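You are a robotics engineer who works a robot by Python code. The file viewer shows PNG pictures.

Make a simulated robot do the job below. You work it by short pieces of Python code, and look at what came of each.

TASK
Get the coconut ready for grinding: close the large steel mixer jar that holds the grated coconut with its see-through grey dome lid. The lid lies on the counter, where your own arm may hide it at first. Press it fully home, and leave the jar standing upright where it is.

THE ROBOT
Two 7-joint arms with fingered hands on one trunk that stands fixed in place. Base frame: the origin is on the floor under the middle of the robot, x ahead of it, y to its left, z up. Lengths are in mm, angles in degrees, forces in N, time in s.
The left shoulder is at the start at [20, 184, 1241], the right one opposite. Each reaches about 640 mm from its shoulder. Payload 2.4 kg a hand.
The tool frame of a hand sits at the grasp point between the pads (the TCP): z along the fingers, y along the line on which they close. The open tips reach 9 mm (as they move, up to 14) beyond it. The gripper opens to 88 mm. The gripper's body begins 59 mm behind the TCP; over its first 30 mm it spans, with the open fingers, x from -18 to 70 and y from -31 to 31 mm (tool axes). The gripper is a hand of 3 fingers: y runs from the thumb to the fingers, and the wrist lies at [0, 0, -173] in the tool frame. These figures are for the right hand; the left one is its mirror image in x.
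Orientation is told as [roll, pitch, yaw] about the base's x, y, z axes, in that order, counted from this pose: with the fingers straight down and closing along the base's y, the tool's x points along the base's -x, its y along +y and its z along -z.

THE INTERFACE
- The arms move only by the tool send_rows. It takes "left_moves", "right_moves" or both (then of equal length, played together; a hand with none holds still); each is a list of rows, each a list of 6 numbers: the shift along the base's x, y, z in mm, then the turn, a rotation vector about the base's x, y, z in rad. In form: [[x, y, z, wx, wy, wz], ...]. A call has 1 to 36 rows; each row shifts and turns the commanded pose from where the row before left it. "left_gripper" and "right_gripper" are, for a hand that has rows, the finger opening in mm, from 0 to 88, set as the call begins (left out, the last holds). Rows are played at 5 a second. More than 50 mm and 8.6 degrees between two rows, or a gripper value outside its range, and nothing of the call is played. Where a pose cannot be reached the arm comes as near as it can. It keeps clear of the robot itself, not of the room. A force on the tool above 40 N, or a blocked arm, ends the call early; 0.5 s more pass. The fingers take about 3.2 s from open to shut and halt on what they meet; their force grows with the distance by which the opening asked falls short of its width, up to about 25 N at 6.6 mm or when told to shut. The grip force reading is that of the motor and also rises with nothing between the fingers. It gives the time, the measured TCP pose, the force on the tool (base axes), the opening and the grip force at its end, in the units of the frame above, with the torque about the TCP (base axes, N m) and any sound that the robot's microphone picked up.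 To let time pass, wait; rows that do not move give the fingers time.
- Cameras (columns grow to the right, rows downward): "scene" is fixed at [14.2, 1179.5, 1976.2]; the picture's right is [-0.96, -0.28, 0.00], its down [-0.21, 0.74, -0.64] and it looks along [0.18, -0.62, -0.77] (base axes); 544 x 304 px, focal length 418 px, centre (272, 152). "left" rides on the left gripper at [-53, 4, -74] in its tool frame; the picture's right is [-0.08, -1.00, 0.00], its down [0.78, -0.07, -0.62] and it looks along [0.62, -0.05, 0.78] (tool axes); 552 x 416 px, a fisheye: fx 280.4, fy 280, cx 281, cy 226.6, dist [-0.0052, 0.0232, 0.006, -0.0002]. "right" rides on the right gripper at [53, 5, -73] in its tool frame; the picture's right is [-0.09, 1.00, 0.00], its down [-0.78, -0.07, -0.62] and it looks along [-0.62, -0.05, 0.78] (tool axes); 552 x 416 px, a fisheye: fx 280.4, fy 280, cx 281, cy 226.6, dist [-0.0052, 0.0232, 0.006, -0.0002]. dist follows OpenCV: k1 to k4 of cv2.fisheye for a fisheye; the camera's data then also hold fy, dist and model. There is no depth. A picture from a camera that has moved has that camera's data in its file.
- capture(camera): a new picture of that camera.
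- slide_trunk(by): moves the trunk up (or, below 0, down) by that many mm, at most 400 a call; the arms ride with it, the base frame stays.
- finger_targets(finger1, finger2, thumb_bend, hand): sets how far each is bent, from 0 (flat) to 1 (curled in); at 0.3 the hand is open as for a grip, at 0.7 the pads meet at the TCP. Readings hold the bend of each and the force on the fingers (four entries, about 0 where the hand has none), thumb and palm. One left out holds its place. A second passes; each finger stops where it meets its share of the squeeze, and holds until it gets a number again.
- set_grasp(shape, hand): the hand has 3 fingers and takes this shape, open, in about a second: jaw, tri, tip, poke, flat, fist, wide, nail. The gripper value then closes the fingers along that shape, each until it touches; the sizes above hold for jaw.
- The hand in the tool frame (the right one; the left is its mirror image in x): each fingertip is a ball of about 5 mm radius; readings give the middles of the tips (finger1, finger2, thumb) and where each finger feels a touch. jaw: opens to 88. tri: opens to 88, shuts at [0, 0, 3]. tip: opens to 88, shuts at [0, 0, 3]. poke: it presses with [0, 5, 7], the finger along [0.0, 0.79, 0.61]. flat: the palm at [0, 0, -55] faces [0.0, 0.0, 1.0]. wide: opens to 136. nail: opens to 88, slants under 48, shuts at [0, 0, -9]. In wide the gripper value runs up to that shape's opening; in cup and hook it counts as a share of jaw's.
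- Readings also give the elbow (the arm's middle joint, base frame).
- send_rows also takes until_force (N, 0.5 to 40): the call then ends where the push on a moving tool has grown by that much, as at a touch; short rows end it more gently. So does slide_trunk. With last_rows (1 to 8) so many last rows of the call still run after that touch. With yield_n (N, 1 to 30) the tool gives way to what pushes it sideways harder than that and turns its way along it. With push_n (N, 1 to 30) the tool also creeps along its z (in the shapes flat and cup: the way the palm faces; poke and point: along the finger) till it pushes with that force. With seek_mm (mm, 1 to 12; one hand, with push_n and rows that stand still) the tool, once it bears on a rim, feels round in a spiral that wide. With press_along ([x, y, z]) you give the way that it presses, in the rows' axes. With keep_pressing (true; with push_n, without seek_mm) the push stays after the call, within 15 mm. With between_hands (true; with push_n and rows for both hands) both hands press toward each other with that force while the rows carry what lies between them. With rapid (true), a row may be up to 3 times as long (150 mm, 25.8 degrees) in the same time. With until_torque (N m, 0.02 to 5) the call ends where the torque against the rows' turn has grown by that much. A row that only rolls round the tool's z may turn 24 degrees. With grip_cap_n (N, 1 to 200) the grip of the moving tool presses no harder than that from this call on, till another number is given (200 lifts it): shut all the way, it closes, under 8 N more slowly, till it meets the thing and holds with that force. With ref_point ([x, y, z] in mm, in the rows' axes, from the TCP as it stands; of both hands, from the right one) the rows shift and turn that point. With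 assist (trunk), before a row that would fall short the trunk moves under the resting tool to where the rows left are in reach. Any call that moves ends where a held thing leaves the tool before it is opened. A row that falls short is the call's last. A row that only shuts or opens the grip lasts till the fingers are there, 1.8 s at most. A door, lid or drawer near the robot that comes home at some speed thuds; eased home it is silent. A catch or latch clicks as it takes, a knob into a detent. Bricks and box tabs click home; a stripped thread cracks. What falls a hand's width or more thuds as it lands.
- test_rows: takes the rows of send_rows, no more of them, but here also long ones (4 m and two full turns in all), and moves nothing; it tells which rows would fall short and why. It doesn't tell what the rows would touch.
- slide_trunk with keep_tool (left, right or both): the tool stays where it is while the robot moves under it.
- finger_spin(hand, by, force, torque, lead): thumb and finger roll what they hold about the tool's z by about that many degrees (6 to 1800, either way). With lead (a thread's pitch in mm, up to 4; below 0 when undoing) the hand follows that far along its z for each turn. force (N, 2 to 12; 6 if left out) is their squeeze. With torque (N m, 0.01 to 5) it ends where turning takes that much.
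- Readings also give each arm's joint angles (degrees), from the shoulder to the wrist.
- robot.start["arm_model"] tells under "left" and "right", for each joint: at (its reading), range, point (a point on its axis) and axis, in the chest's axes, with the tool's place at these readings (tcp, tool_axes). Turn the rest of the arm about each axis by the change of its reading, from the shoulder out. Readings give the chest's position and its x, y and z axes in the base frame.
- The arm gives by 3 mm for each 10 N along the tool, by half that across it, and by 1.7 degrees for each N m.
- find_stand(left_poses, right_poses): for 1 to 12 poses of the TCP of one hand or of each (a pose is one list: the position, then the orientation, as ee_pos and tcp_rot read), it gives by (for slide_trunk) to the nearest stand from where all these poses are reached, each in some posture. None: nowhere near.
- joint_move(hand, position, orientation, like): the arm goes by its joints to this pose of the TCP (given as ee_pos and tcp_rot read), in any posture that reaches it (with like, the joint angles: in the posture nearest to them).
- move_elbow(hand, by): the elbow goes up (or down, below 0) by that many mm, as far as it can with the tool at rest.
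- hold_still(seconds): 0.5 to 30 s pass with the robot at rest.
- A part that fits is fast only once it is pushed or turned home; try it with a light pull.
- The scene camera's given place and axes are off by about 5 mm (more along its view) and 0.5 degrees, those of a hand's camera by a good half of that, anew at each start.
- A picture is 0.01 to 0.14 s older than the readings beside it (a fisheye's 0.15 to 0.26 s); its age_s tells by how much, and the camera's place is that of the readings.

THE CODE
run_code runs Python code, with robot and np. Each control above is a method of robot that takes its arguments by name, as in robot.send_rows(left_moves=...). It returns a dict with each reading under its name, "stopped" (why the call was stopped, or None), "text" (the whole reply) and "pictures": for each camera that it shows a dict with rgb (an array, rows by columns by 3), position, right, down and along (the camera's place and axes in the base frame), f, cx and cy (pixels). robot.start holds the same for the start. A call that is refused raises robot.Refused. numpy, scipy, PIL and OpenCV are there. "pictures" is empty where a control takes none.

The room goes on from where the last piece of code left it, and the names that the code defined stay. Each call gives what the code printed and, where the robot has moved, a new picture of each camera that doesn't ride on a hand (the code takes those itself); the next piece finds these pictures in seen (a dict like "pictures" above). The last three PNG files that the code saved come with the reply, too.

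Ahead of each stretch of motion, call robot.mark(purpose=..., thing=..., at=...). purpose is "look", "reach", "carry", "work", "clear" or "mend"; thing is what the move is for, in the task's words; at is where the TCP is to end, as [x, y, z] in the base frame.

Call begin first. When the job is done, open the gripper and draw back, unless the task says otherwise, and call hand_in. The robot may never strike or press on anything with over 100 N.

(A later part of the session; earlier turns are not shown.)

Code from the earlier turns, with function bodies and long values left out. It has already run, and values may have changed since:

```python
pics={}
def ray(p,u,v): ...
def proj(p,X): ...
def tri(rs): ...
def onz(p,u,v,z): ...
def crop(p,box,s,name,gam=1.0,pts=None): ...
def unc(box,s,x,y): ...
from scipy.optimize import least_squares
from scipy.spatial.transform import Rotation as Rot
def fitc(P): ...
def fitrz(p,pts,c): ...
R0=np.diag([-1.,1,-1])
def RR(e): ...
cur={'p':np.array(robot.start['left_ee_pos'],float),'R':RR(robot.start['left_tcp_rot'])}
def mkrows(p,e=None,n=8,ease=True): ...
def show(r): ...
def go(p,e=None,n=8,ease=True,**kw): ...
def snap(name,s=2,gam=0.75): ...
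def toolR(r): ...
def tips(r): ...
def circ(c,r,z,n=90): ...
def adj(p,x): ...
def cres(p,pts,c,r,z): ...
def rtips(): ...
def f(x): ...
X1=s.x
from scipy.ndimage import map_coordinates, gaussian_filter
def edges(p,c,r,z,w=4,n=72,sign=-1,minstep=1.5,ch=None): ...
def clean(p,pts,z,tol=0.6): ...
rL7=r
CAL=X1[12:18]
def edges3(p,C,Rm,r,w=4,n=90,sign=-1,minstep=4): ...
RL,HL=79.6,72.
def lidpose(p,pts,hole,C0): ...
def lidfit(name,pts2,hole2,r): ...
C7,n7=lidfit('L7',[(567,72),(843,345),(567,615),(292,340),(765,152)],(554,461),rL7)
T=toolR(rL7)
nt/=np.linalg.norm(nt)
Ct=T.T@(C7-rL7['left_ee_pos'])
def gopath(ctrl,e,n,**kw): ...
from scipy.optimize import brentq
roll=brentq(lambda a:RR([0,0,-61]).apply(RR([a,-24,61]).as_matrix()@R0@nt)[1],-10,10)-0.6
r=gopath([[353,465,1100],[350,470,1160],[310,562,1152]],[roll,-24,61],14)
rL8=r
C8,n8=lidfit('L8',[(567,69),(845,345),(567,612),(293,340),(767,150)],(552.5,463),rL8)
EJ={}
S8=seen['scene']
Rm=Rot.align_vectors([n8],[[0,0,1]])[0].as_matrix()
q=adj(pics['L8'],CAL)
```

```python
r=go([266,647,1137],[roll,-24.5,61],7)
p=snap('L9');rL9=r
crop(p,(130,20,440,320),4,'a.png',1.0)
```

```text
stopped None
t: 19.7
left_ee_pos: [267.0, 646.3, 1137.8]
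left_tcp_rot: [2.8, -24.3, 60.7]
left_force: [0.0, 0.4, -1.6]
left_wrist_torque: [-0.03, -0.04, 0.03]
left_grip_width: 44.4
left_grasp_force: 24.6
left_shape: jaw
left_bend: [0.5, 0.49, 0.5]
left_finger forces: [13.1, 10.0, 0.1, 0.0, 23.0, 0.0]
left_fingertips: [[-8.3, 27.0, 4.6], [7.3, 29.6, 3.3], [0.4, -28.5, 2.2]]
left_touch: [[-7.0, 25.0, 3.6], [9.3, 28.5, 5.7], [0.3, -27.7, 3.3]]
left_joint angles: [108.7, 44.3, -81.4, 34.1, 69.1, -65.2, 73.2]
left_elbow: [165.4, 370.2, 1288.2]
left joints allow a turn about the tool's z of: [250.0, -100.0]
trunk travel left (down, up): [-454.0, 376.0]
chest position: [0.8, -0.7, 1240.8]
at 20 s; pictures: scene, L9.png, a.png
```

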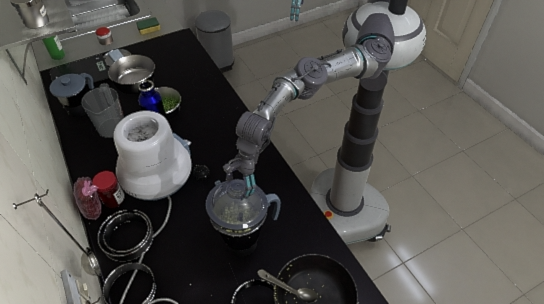

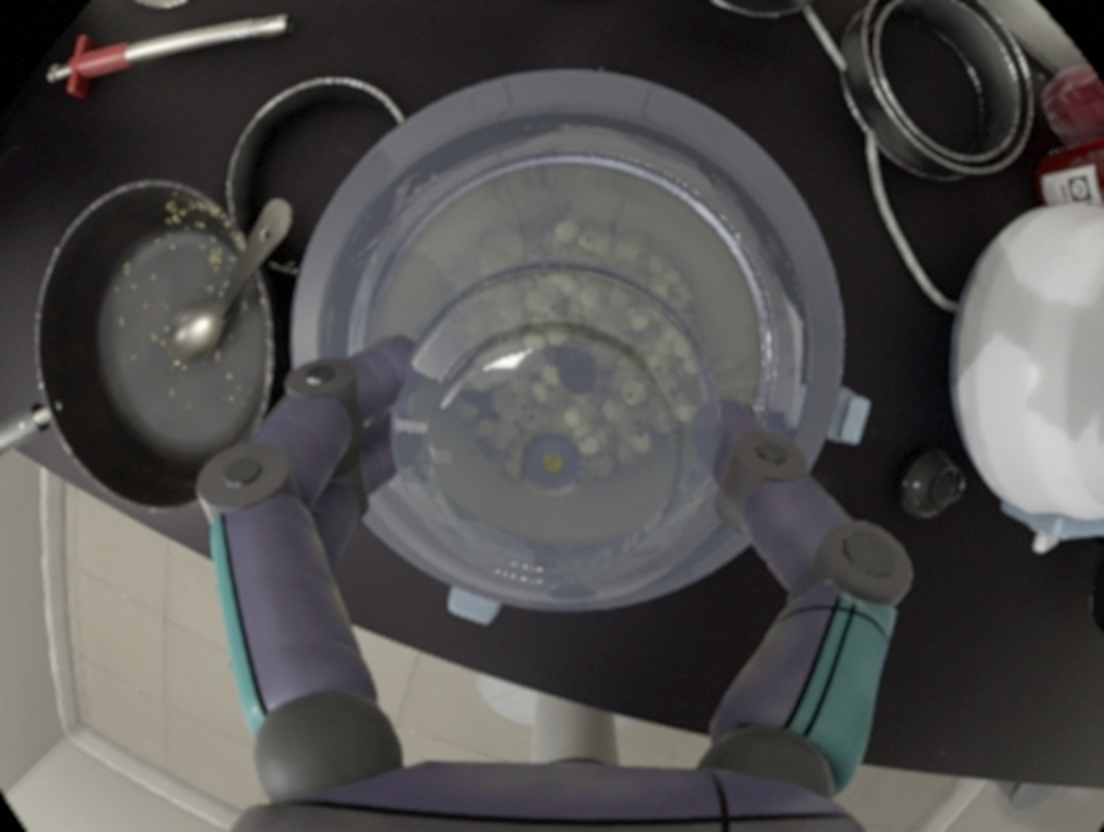

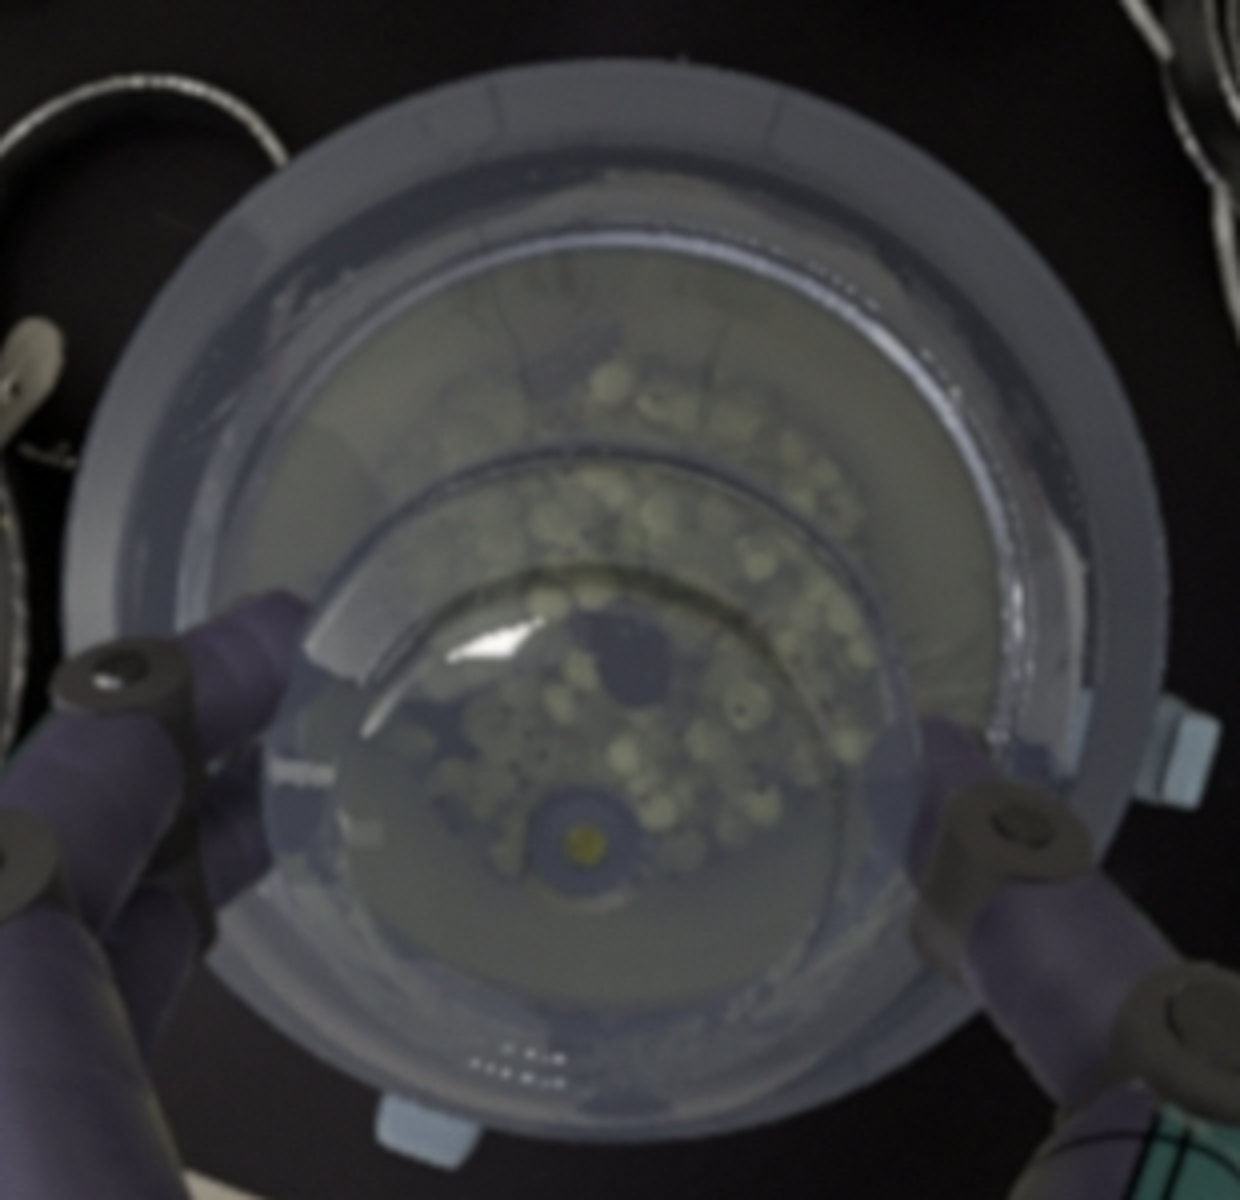

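```python
C9,n9=lidfit('L9',[(567,69),(845,345),(567,612),(293,340),(767,150)],(552.5,463),rL9)
for n in ['L8','L9']:
    q=adj(pics[n],CAL);a=q['rgb'].astype(float);yel=(a[...,0]+a[...,1])/2-a[...,2]
    e=clean(q,edges(q,(267,652),65,1038,6,120,minstep=1.5,ch=gaussian_filter(yel,0.8)),1038)
    print(n,len(e),q['position'].round(1),[(z,fitc([onz(q,*u,z) for u in e]).tolist()) for z in (1030,1035,1040)])
b9=(130,20,440,320)
ring=[unc(b9,4,*u) for u in [(212,590),(245,460),(320,345),(440,260),(610,228),(780,262),(900,340),(990,470),(1022,620)]]
print(fitc([onz(q,*u,1040) for u in ring]))
crop(q,b9,4,'a.png',0.9,[(e,(255,0,0)),(proj(q,circ((267,652),77,1040,60)),(0,255,0))])
```

```text
L9 72 C [ 269.5  650.2 1077.2] n [-0.062 -0.089  0.994] tilt 6.2 in tool [20.7 -3.1 57. ] [-0.311  0.057 -0.949] lean if level 18.4
L8 70 [ 316.4  578.2 1241.8] [(1030, [264.6, 655.2, 68.6, 0.3]), (1035, [265.8, 653.4, 66.9, 0.3]), (1040, [267.0, 651.6, 65.3, 0.3])]
L9 63 [ 275.5  662.6 1226.8] [(1030, [270.2, 647.4, 69.9, 0.2]), (1035, [270.3, 647.7, 68.1, 0.2]), (1040, [270.4, 648.1, 66.3, 0.2])]
[2.696e+02 6.483e+02 7.070e+01 4.000e-01]
at 20 s; pictures: a.png
```

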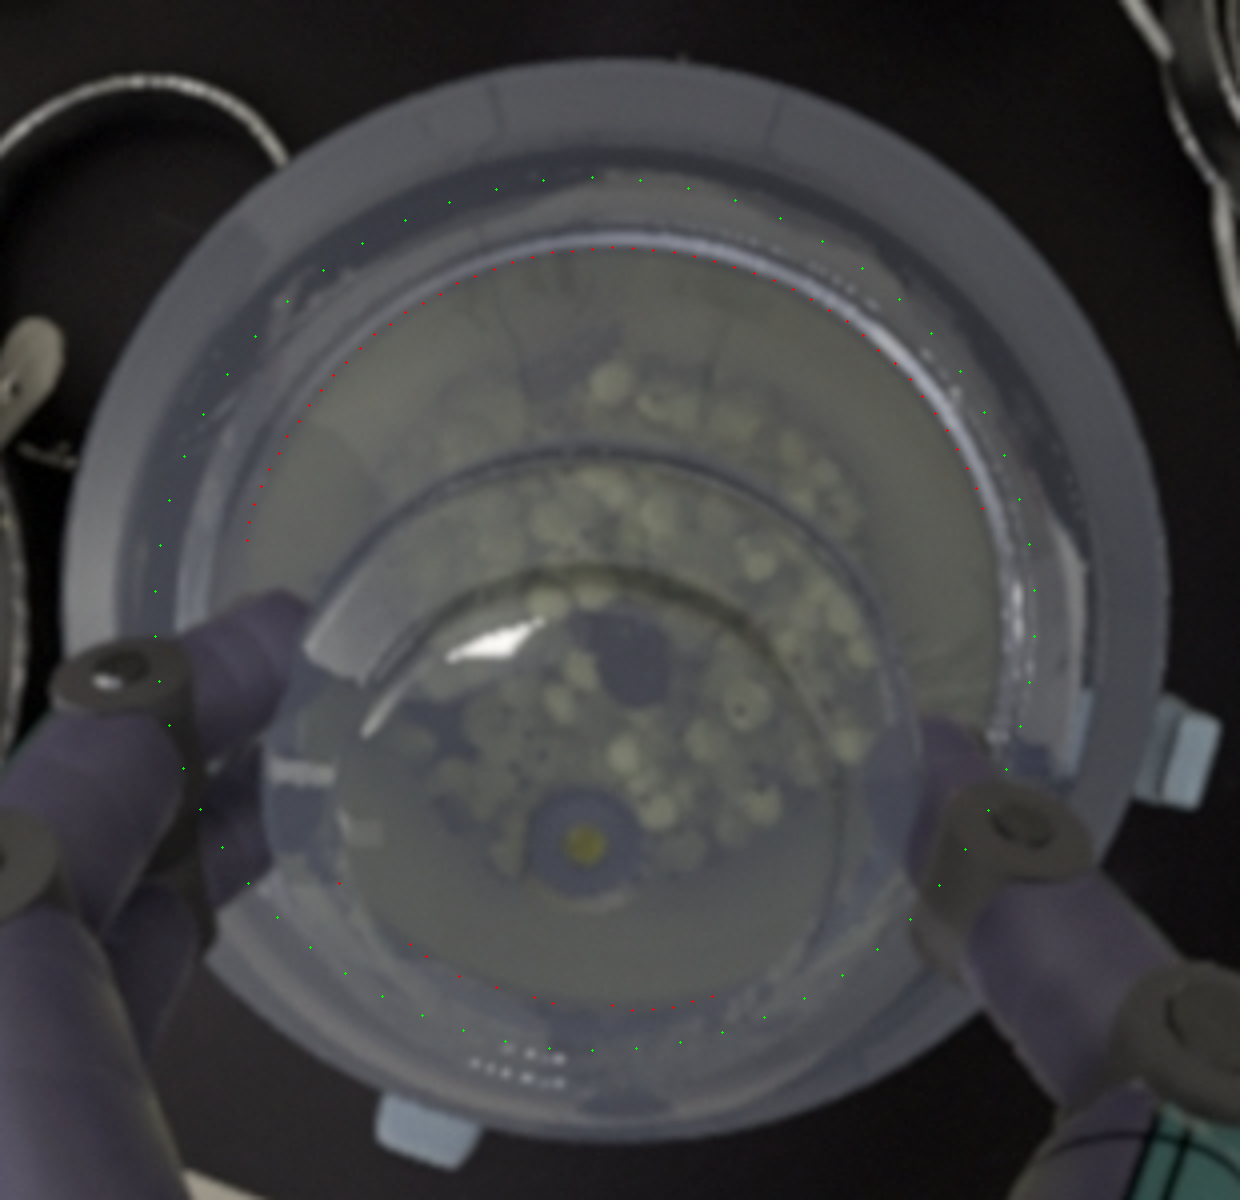

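```python
rows=[[0.5,-1.3,-5,0,0,0],[0.2,-0.7,-5,0,0,0]]+[[0,0,-2.5,0,0,0]]*10
r=robot.send_rows(left_moves=rows,until_force=2.5);show(r)
p=snap('L10');rL10=r
s=robot.capture(camera='scene')['pictures']['scene'];crop(s,(190,150,290,265),9,'b.png',0.7)
```

```text
stopped stopped in row 11 (left hand): the force on the tool changed by as much as was asked; the commanded pose now lies on the row's line, as far along as the tool got
t: 22.3
left_ee_pos: [264.8, 644.7, 1111.1]
left_tcp_rot: [2.8, -24.3, 60.8]
left_force: [-0.6, 0.2, 1.3]
left_wrist_torque: [-0.07, 0.07, 0.0]
left_grip_width: 44.4
left_grasp_force: 25.1
left_shape: jaw
left_bend: [0.5, 0.49, 0.5]
left_finger forces: [14.3, 12.6, 0.1, 0.0, 24.4, 0.0]
left_fingertips: [[-8.3, 27.0, 4.6], [7.3, 29.6, 3.3], [0.4, -28.5, 2.2]]
left_touch: [[-6.9, 25.2, 3.2], [8.7, 28.4, 7.1], [0.9, -26.2, 3.6]]
left_joint angles: [105.7, 42.6, -77.3, 39.6, 70.2, -60.8, 70.0]
left_elbow: [171.5, 362.0, 1278.7]
left joints allow a turn about the tool's z of: [250.0, -100.0]
trunk travel left (down, up): [-455.0, 375.0]
chest position: [0.7, -0.6, 1240.8]
stopped in row 11 (left hand): the force on the tool changed by as much as was asked; the commanded pose now lies on the row's line, as far along as the tool got
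at 22 s; pictures: scene, L10.png, b.png
```

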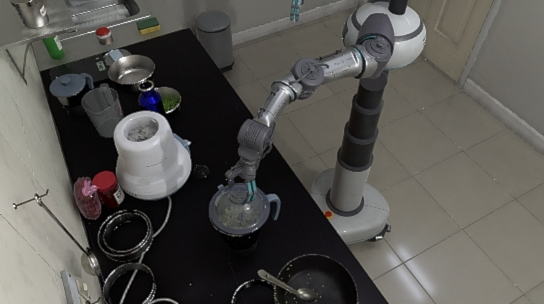

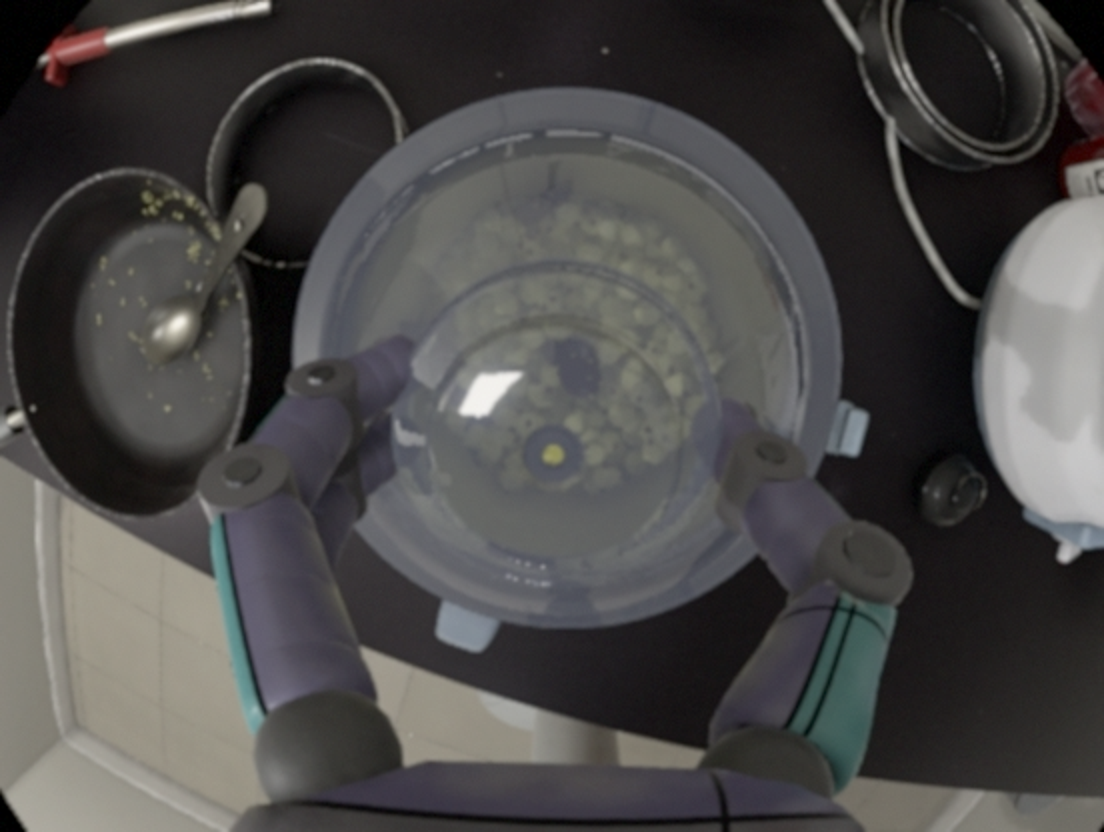

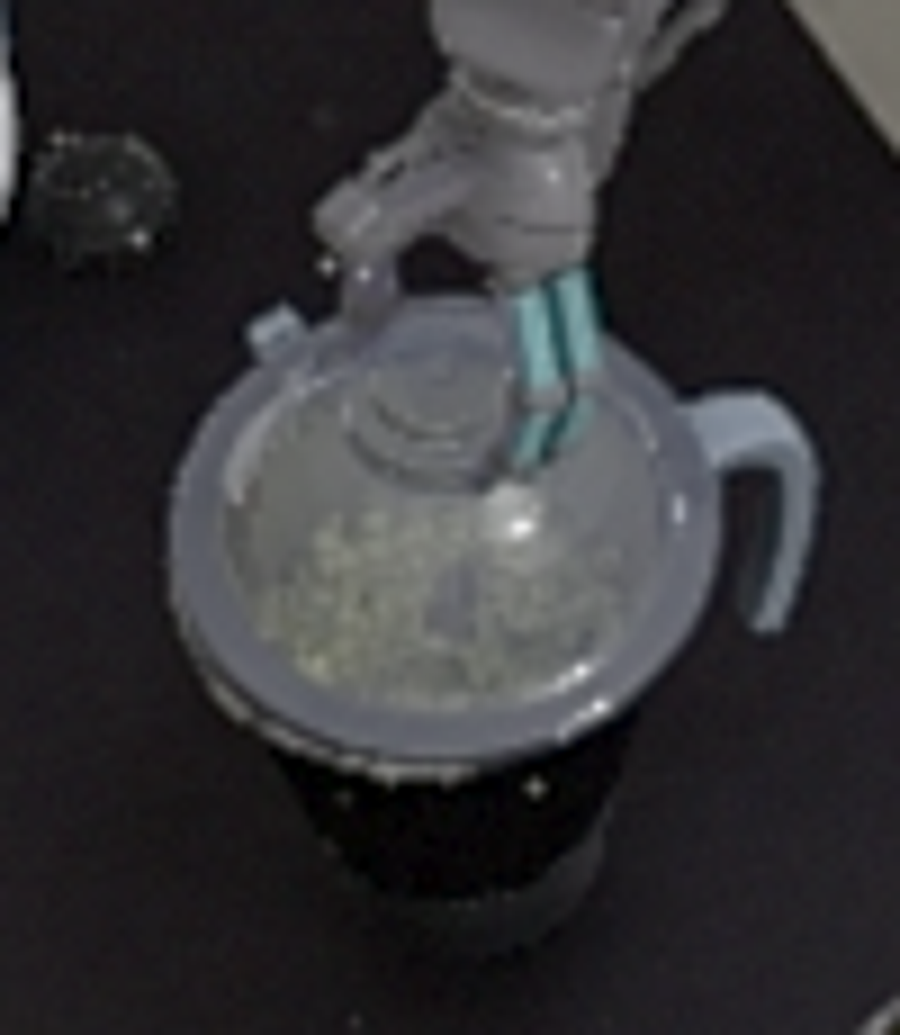

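```python
def jarfit(n):
    q=adj(pics[n],CAL);a=q['rgb'].astype(float);yel=(a[...,0]+a[...,1])/2-a[...,2]
    e=clean(q,edges(q,(270,648.5),66,1038,6,120,minstep=1.5,ch=gaussian_filter(yel,0.8)),1038)
    print('jar',n,len(e),q['position'].round(1),[(z,fitc([onz(q,*u,z) for u in e]).tolist()) for z in (1035,1040)])
    crop(q,b9,4,'a.png',0.9,[(e,(255,0,0))])
C10,n10=lidfit('L10',[(567,87),(842,360),(567,628),(293,350),(765,165)],(552.5,454),rL10)
jarfit('L10')
```

```text
L10 69 C [ 267.4  644.8 1049.4] n [-0.033 -0.029  0.999] tilt 2.5 in tool [24.2 -5.  56.6] [-0.373  0.059 -0.926] lean if level 22.2
jar L10 14 [ 275.1  660.3 1199.3] [(1035, [271.7, 649.5, 65.2, 0.3]), (1040, [271.8, 649.9, 63.2, 0.3])]
at 22 s; pictures: a.png
```

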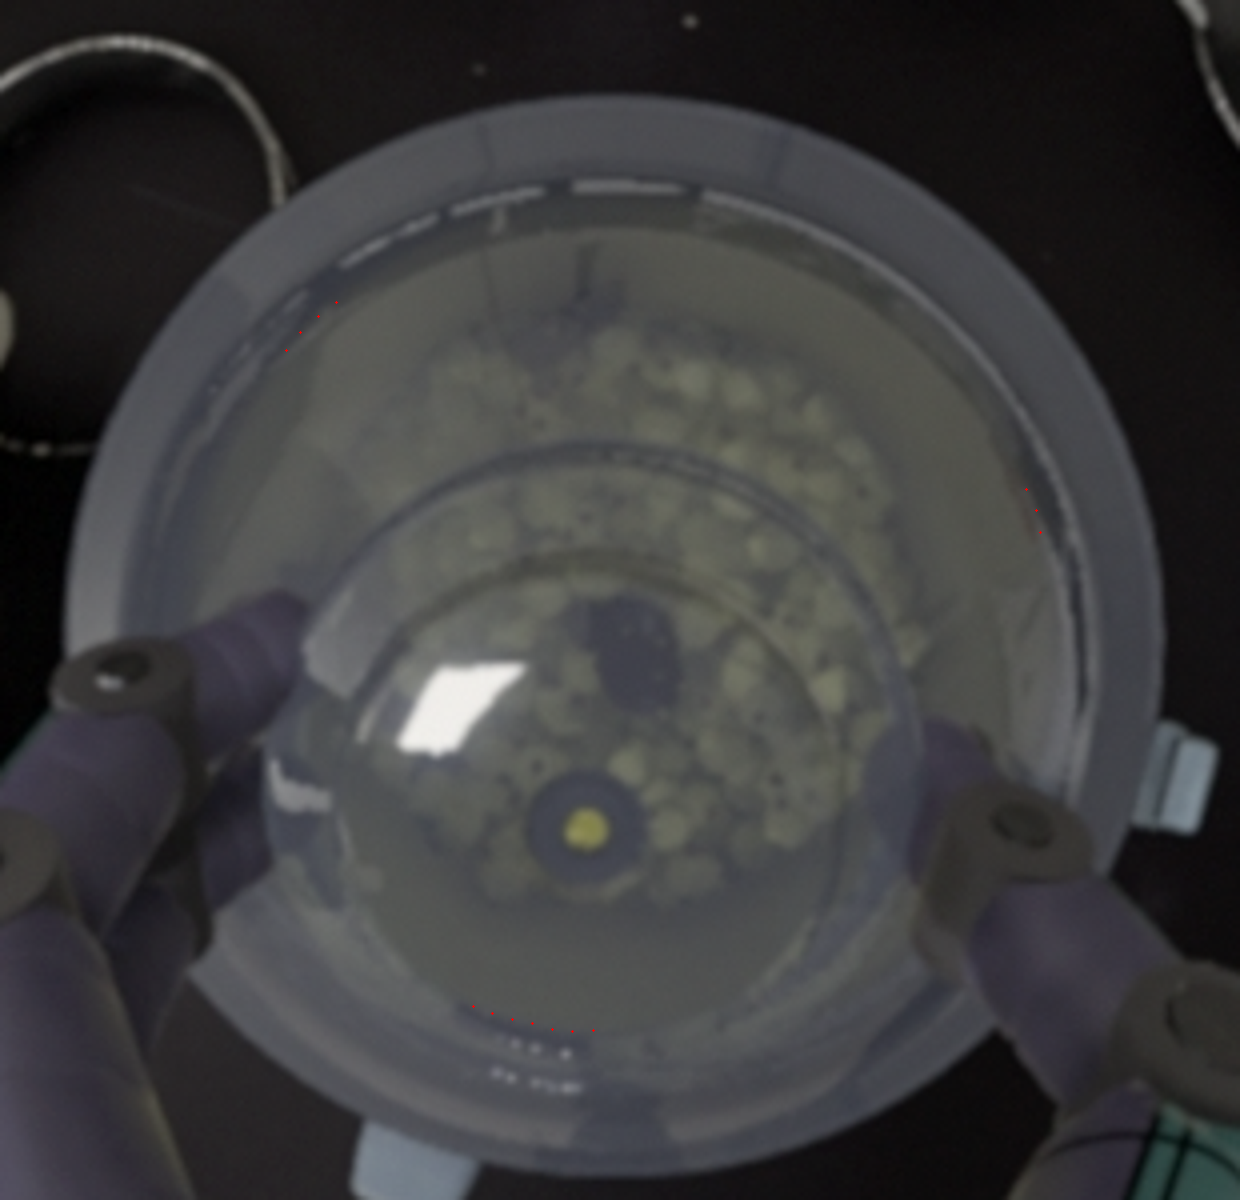

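```python
res={}
for n,r0 in [('L9',68.5),('L10',68.5)]:
    q=adj(pics[n],CAL);g=gaussian_filter(q['rgb'][...,2].astype(float),0.6);pts=[];rs=np.arange(r0-4,r0+4,0.1)
    for a in np.radians(np.arange(-40,150,2)):
        uv=proj(q,np.c_[270.5+rs*np.cos(a),648.5+rs*np.sin(a),np.full(len(rs),1039)]);v=map_coordinates(g,[uv[:,1],uv[:,0]],order=3)
        d=v[15:-15]-(v[:-30]+v[30:])/2;i=d.argmax()
        if d[i]>6: pts.append(uv[i+15])
    e=clean(q,np.array(pts),1039,0.4);P=np.array([onz(q,*u,1039) for u in e]);print(n,len(e),fitc(P))
    print(least_squares(lambda c:np.linalg.norm(P[:,:2]-c,axis=1)-68.6,[270,648]).x)
crop(q,b9,4,'a.png',0.9,[(e,(255,0,0))])
```

```text
L9 75 [2.703e+02 6.480e+02 6.860e+01 1.000e-01]
[270.27822227 647.91595441]
L10 57 [2.662e+02 6.419e+02 7.370e+01 1.000e-01]
[270.21867422 646.25188807]
at 22 s; pictures: a.png
```

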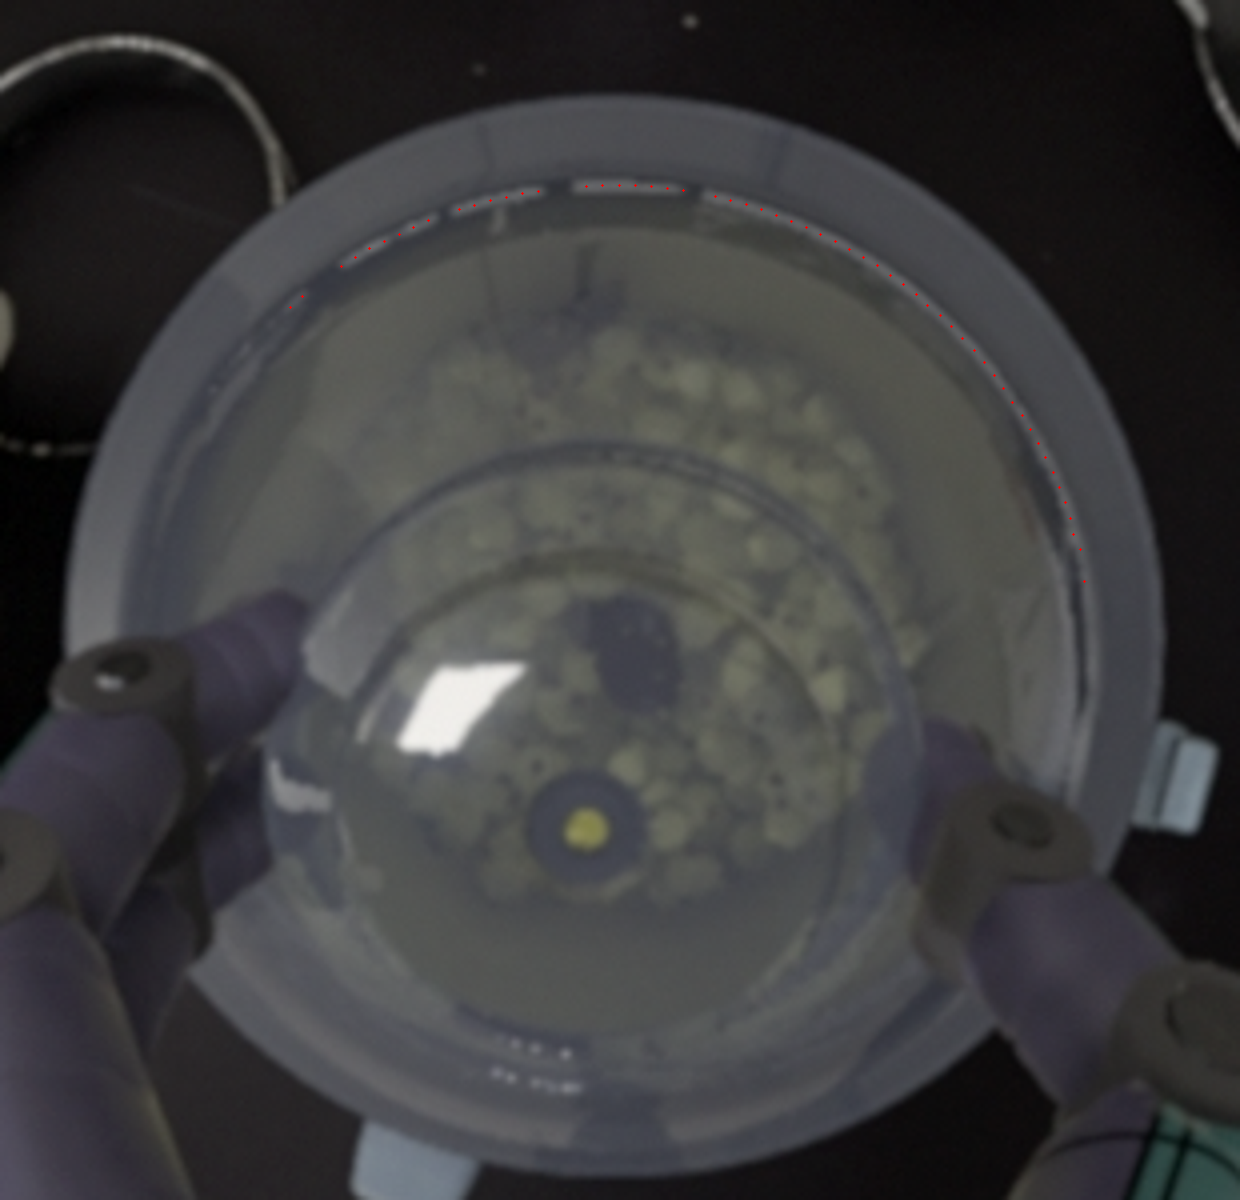

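```python
r=robot.send_rows(left_moves=[[1.35,1.4,0,0,0,0]]*3,until_force=4);show(r)
p=snap('L11');rL11=r
s=robot.capture(camera='scene')['pictures']['scene'];crop(s,(190,150,290,265),9,'b.png',0.7)
```

```text
stopped None
t: 23.2
left_ee_pos: [268.7, 647.5, 1111.0]
left_tcp_rot: [2.8, -24.2, 60.8]
left_force: [0.8, 0.7, 1.7]
left_wrist_torque: [-0.07, 0.08, 0.0]
left_grip_width: 44.4
left_grasp_force: 25.3
left_shape: jaw
left_bend: [0.5, 0.49, 0.5]
left_finger forces: [14.7, 13.2, 0.0, 0.0, 25.2, 0.0]
left_fingertips: [[-8.3, 27.0, 4.6], [7.3, 29.6, 3.3], [0.4, -28.5, 2.2]]
left_touch: [[-6.8, 25.2, 3.2], [8.5, 29.5, 6.6], [0.5, -26.6, 3.1]]
left_joint angles: [104.4, 45.1, -77.3, 33.8, 69.6, -62.2, 73.4]
left_elbow: [165.9, 372.7, 1273.4]
left joints allow a turn about the tool's z of: [250.0, -100.0]
trunk travel left (down, up): [-455.0, 375.0]
chest position: [0.6, -0.6, 1240.8]
at 23 s; pictures: scene, L11.png, b.png
```

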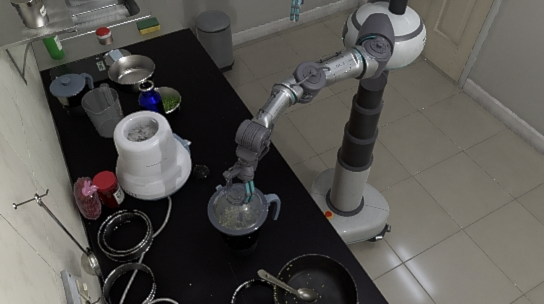

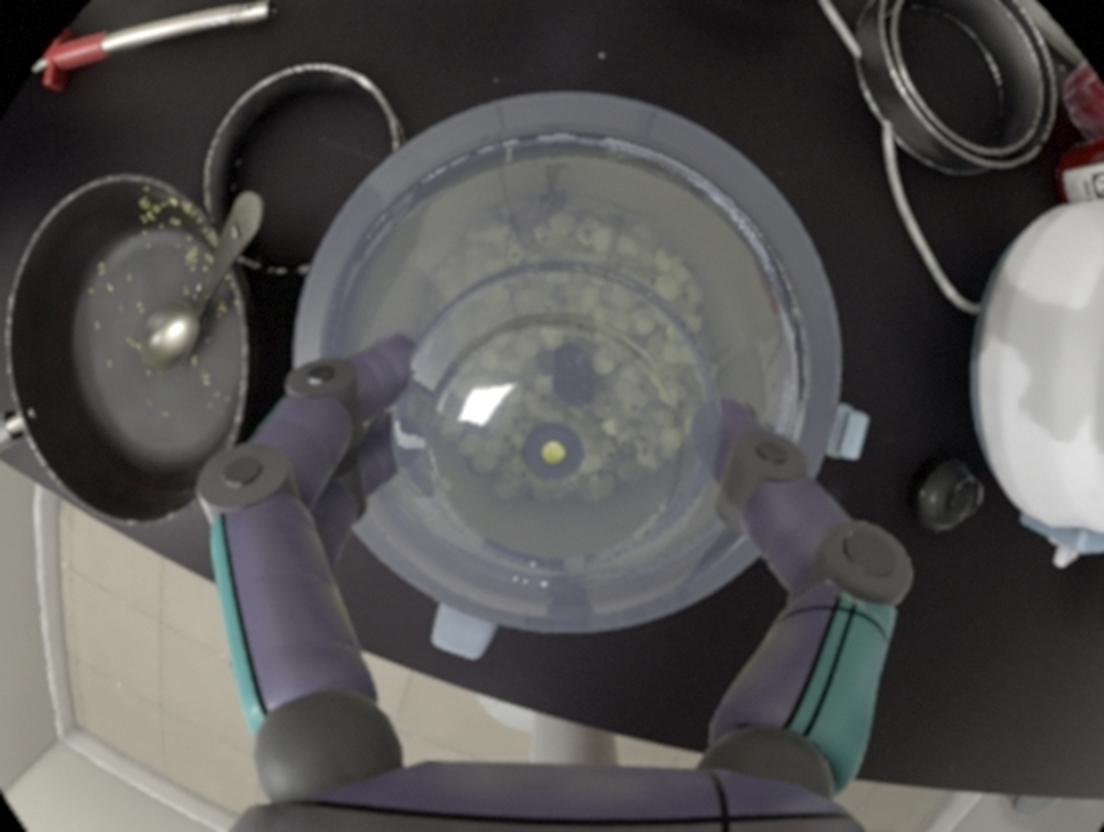

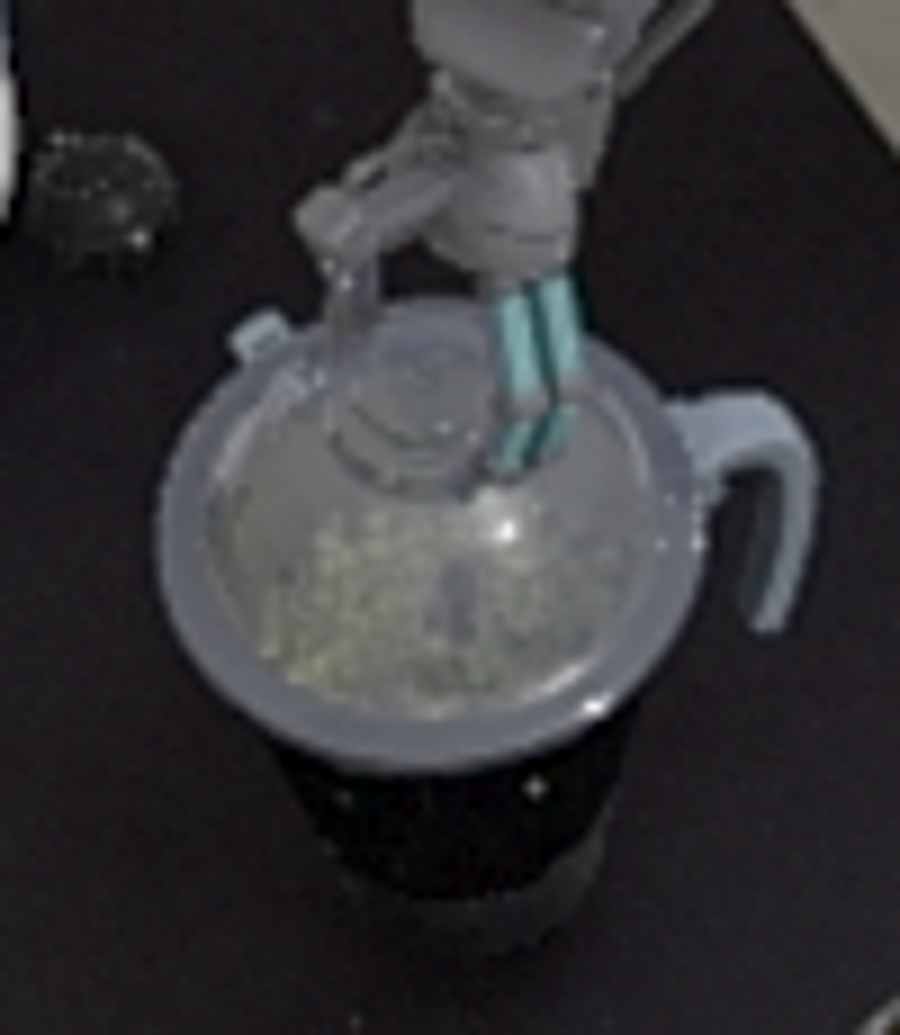

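```python
C11,n11=lidfit('L11',[(567,91),(842,363),(567,633),(293,355),(765,168)],(553,452),rL11)
if np.linalg.norm(C11[:2]-[270.4,648.3])<3 and n11[2]>np.cos(np.radians(3)):
    robot.mark(purpose='work',thing='see-through grey dome lid',at=[269,648,1103])
    r=robot.send_rows(left_moves=[[0.1,0.15,-1,0,0,0]]*10,until_force=14);show(r)
    p=snap('L12');rL12=r
    s=robot.capture(camera='scene')['pictures']['scene'];crop(s,(190,150,290,265),9,'b.png',0.7)
```

```text
L11 70 C [ 269.5  647.8 1050.2] n [-0.023 -0.011  1.   ] tilt 1.5 in tool [24.3 -3.3 55.6] [-0.391  0.06  -0.919] lean if level 23.3
stopped stopped in row 10 (left hand): the force on the tool changed by as much as was asked; the commanded pose now lies on the row's line, as far along as the tool got
t: 25.9
left_ee_pos: [269.6, 647.8, 1107.7]
left_tcp_rot: [3.1, -24.3, 60.7]
left_force: [1.7, 0.9, 2.4]
left_wrist_torque: [-0.03, 0.25, -0.01]
left_grip_width: 44.4
left_grasp_force: 25.6
left_shape: jaw
left_bend: [0.5, 0.48, 0.5]
left_finger forces: [14.6, 14.1, 0.0, 0.0, 23.8, 0.0]
left_fingertips: [[-8.3, 27.0, 4.6], [8.3, 29.0, 1.6], [0.2, -28.2, 2.3]]
left_touch: [[-7.0, 24.8, 2.9], [10.0, 30.2, 7.2], [1.3, -26.2, 2.5]]
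left_joint angles: [103.5, 45.6, -76.7, 32.6, 69.3, -61.7, 74.1]
left_elbow: [166.0, 373.5, 1271.4]
left joints allow a turn about the tool's z of: [250.0, -100.0]
trunk travel left (down, up): [-455.0, 375.0]
chest position: [0.7, -0.9, 1240.7]
heard: snap
stopped in row 10 (left hand): the force on the tool changed by as much as was asked; the commanded pose now lies on the row's line, as far along as the tool got
at 26 s; pictures: scene, L12.png, b.png
```

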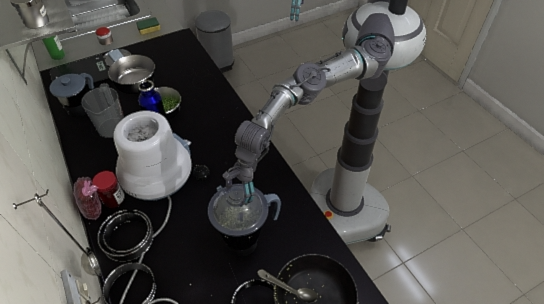

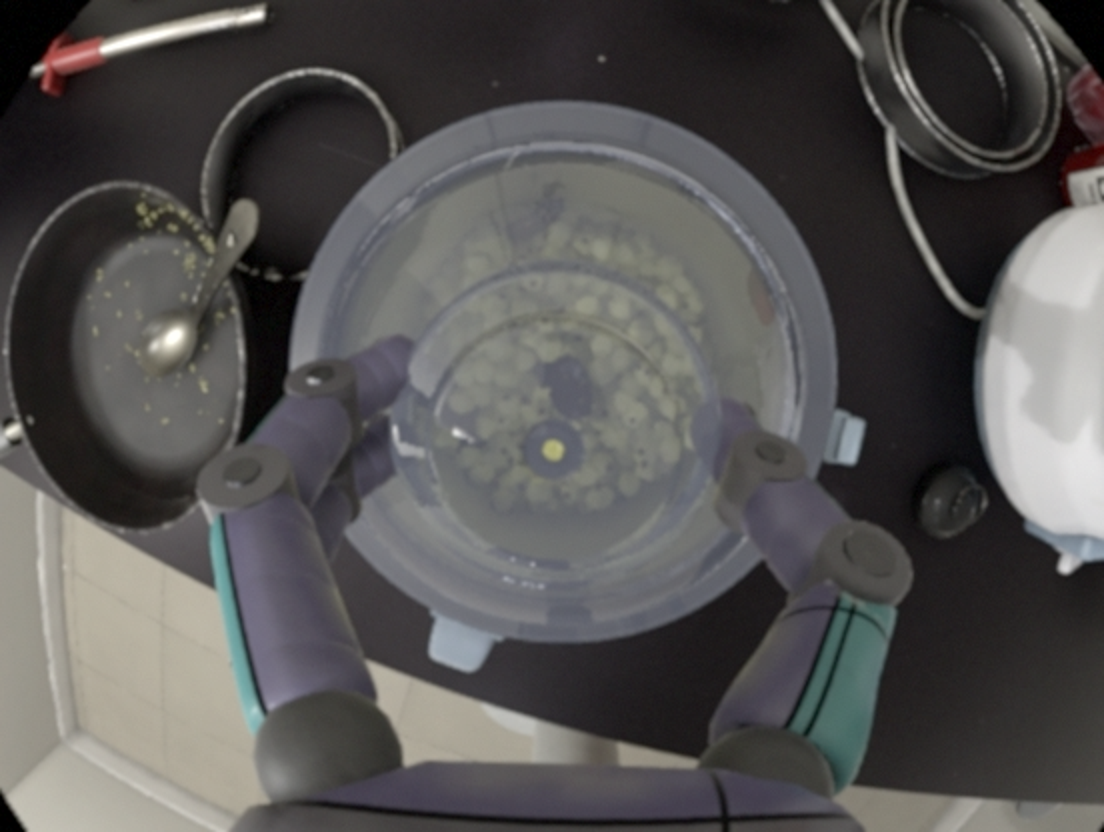

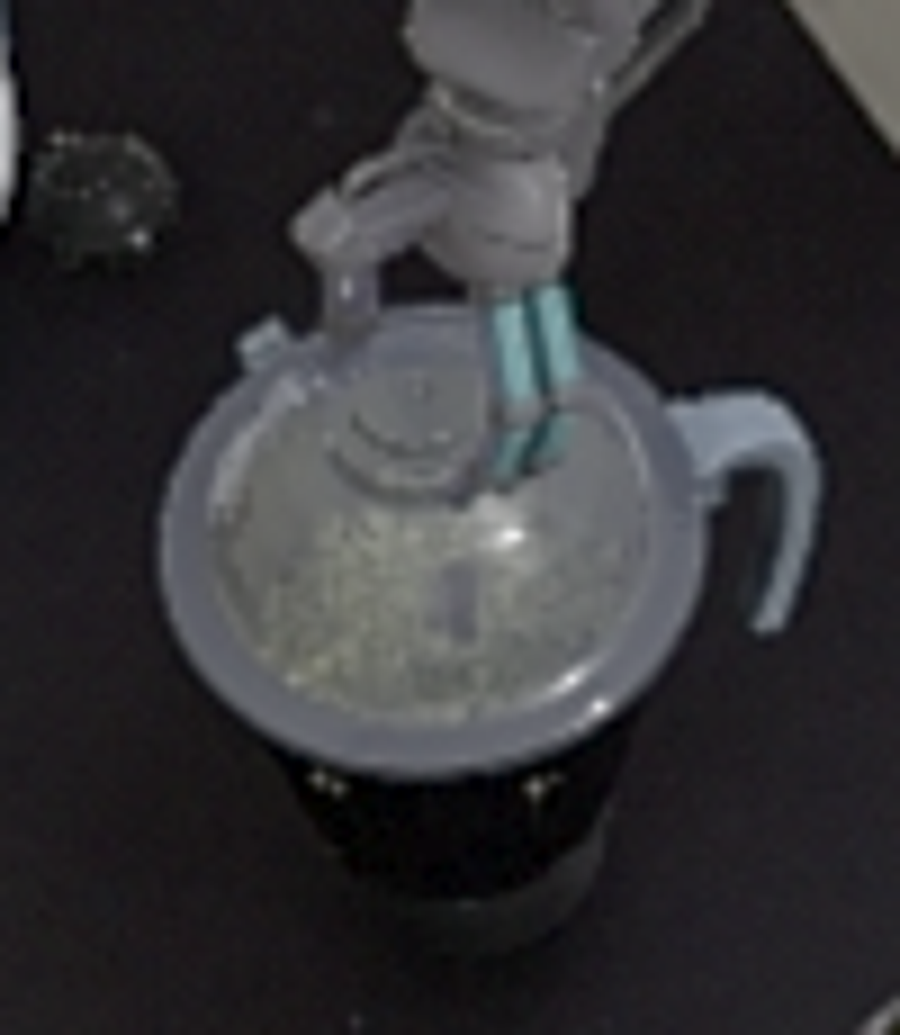

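```python
C12,n12=lidfit('L12',[(563,100),(837,370),(563,642),(290,360),(758,175)],(553,450),rL12)
S12=s
r=robot.send_rows(left_moves=[[0]*6]*8,push_n=22,press_along=[0,0,-1]);show(r)
p=snap('L13');rL13=r
s=robot.capture(camera='scene')['pictures']['scene'];crop(s,(190,150,290,265),9,'b.png',0.7);S13=s
```

```text
L12 70 C [ 268.8  645.9 1046.3] n [0.    0.007 1.   ] tilt 0.4 in tool [27.1 -3.2 55. ] [-0.417  0.052 -0.907] lean if level 24.8
stopped None
t: 27.7
left_ee_pos: [269.7, 647.0, 1106.9]
left_tcp_rot: [3.2, -24.6, 60.5]
left_force: [2.0, 4.2, 20.4]
left_mean force: [1.71, 3.61, 18.54]
left_wrist_torque: [-0.03, 0.21, -0.01]
left_grip_width: 44.4
left_grasp_force: 24.8
left_shape: jaw
left_bend: [0.5, 0.48, 0.5]
left_finger forces: [14.3, 20.3, 0.0, 0.0, 30.2, 0.1]
left_fingertips: [[-7.8, 28.1, 4.4], [7.5, 29.5, 2.2], [0.2, -28.2, 2.3]]
left_touch: [[-6.8, 25.1, 3.2], [10.0, 29.1, 7.6], [1.4, -27.4, 4.1]]
left_joint angles: [103.6, 45.1, -76.3, 33.8, 69.4, -60.9, 73.3]
left_elbow: [167.3, 370.5, 1270.9]
left joints allow a turn about the tool's z of: [250.0, -100.0]
trunk travel left (down, up): [-455.0, 375.0]
chest position: [0.7, -1.3, 1240.9]
at 28 s; pictures: scene, L13.png, b.png
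```

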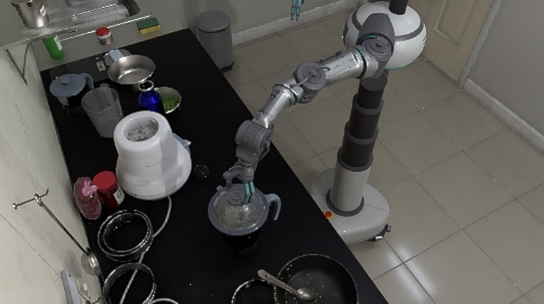

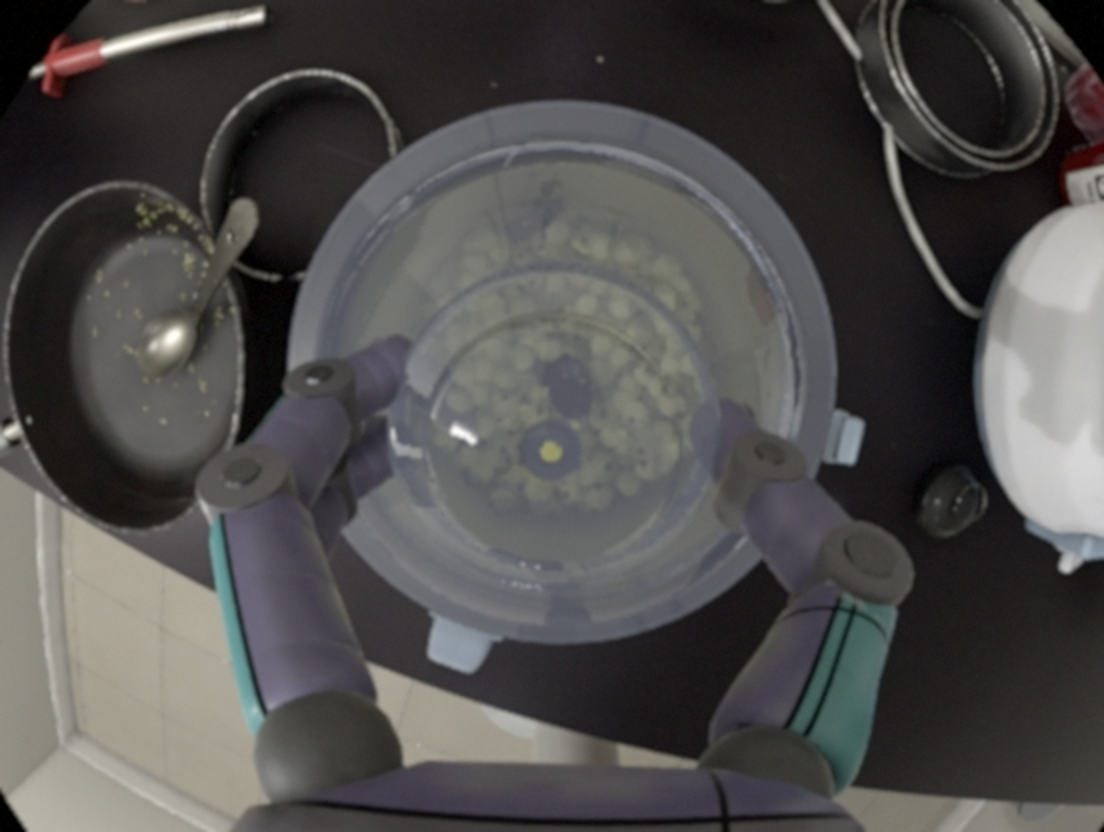

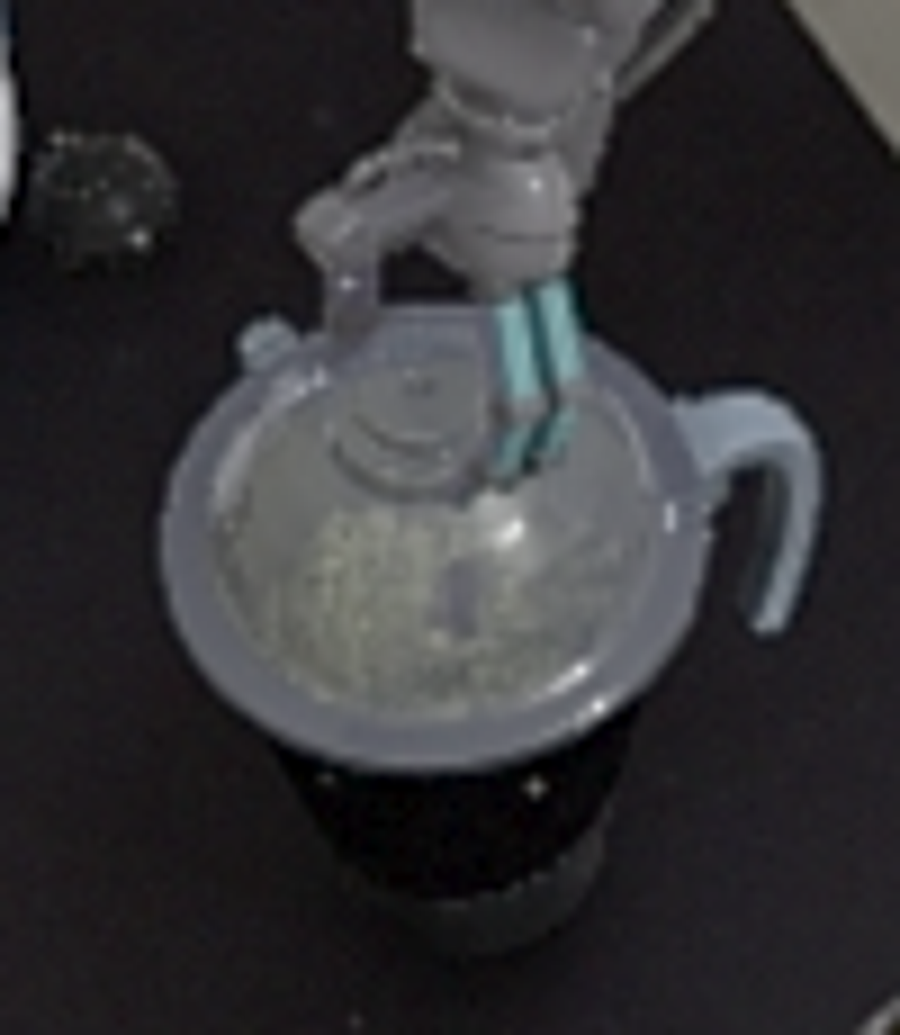

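```python
r=robot.hold_still(seconds=0.5);print(r['left_ee_pos'],r['left_force'],r.get('left_mean force'))
fz=(r.get('left_mean force') or r['left_force'])[2]
d=float(np.clip((fz+4.5)*0.27,1,7));print(d)
r=robot.send_rows(left_moves=[[0,0,d/3,0,0,0]]*3+[[0]*6]*3);show(r)
p=snap('L14');rL14=r
```

```text
[269.7, 647.1, 1106.9] [0.8, 4.8, 19.6] [1.91, 3.56, 20.36]
6.7122
stopped None
t: 29.5
left_ee_pos: [269.5, 647.5, 1107.0]
left_tcp_rot: [2.9, -24.3, 60.5]
left_force: [1.0, 1.4, 6.9]
left_mean force: [1.09, 1.8, 7.65]
left_wrist_torque: [-0.02, 0.2, 0.01]
left_grip_width: 44.5
left_grasp_force: 25.2
left_shape: jaw
left_bend: [0.5, 0.48, 0.5]
left_finger forces: [14.1, 14.9, 0.0, 0.0, 25.6, 0.1]
left_fingertips: [[-7.8, 28.1, 4.4], [7.5, 29.5, 2.2], [0.2, -28.2, 2.3]]
left_touch: [[-6.4, 25.0, 2.6], [9.7, 31.1, 7.3], [1.0, -27.4, 3.5]]
left_joint angles: [104.0, 45.0, -76.2, 34.0, 69.0, -61.1, 73.2]
left_elbow: [167.3, 372.1, 1270.8]
left joints allow a turn about the tool's z of: [250.0, -100.0]
trunk travel left (down, up): [-455.0, 375.0]
chest position: [0.0, -0.8, 1239.5]
at 30 s; pictures: scene, L14.png
```

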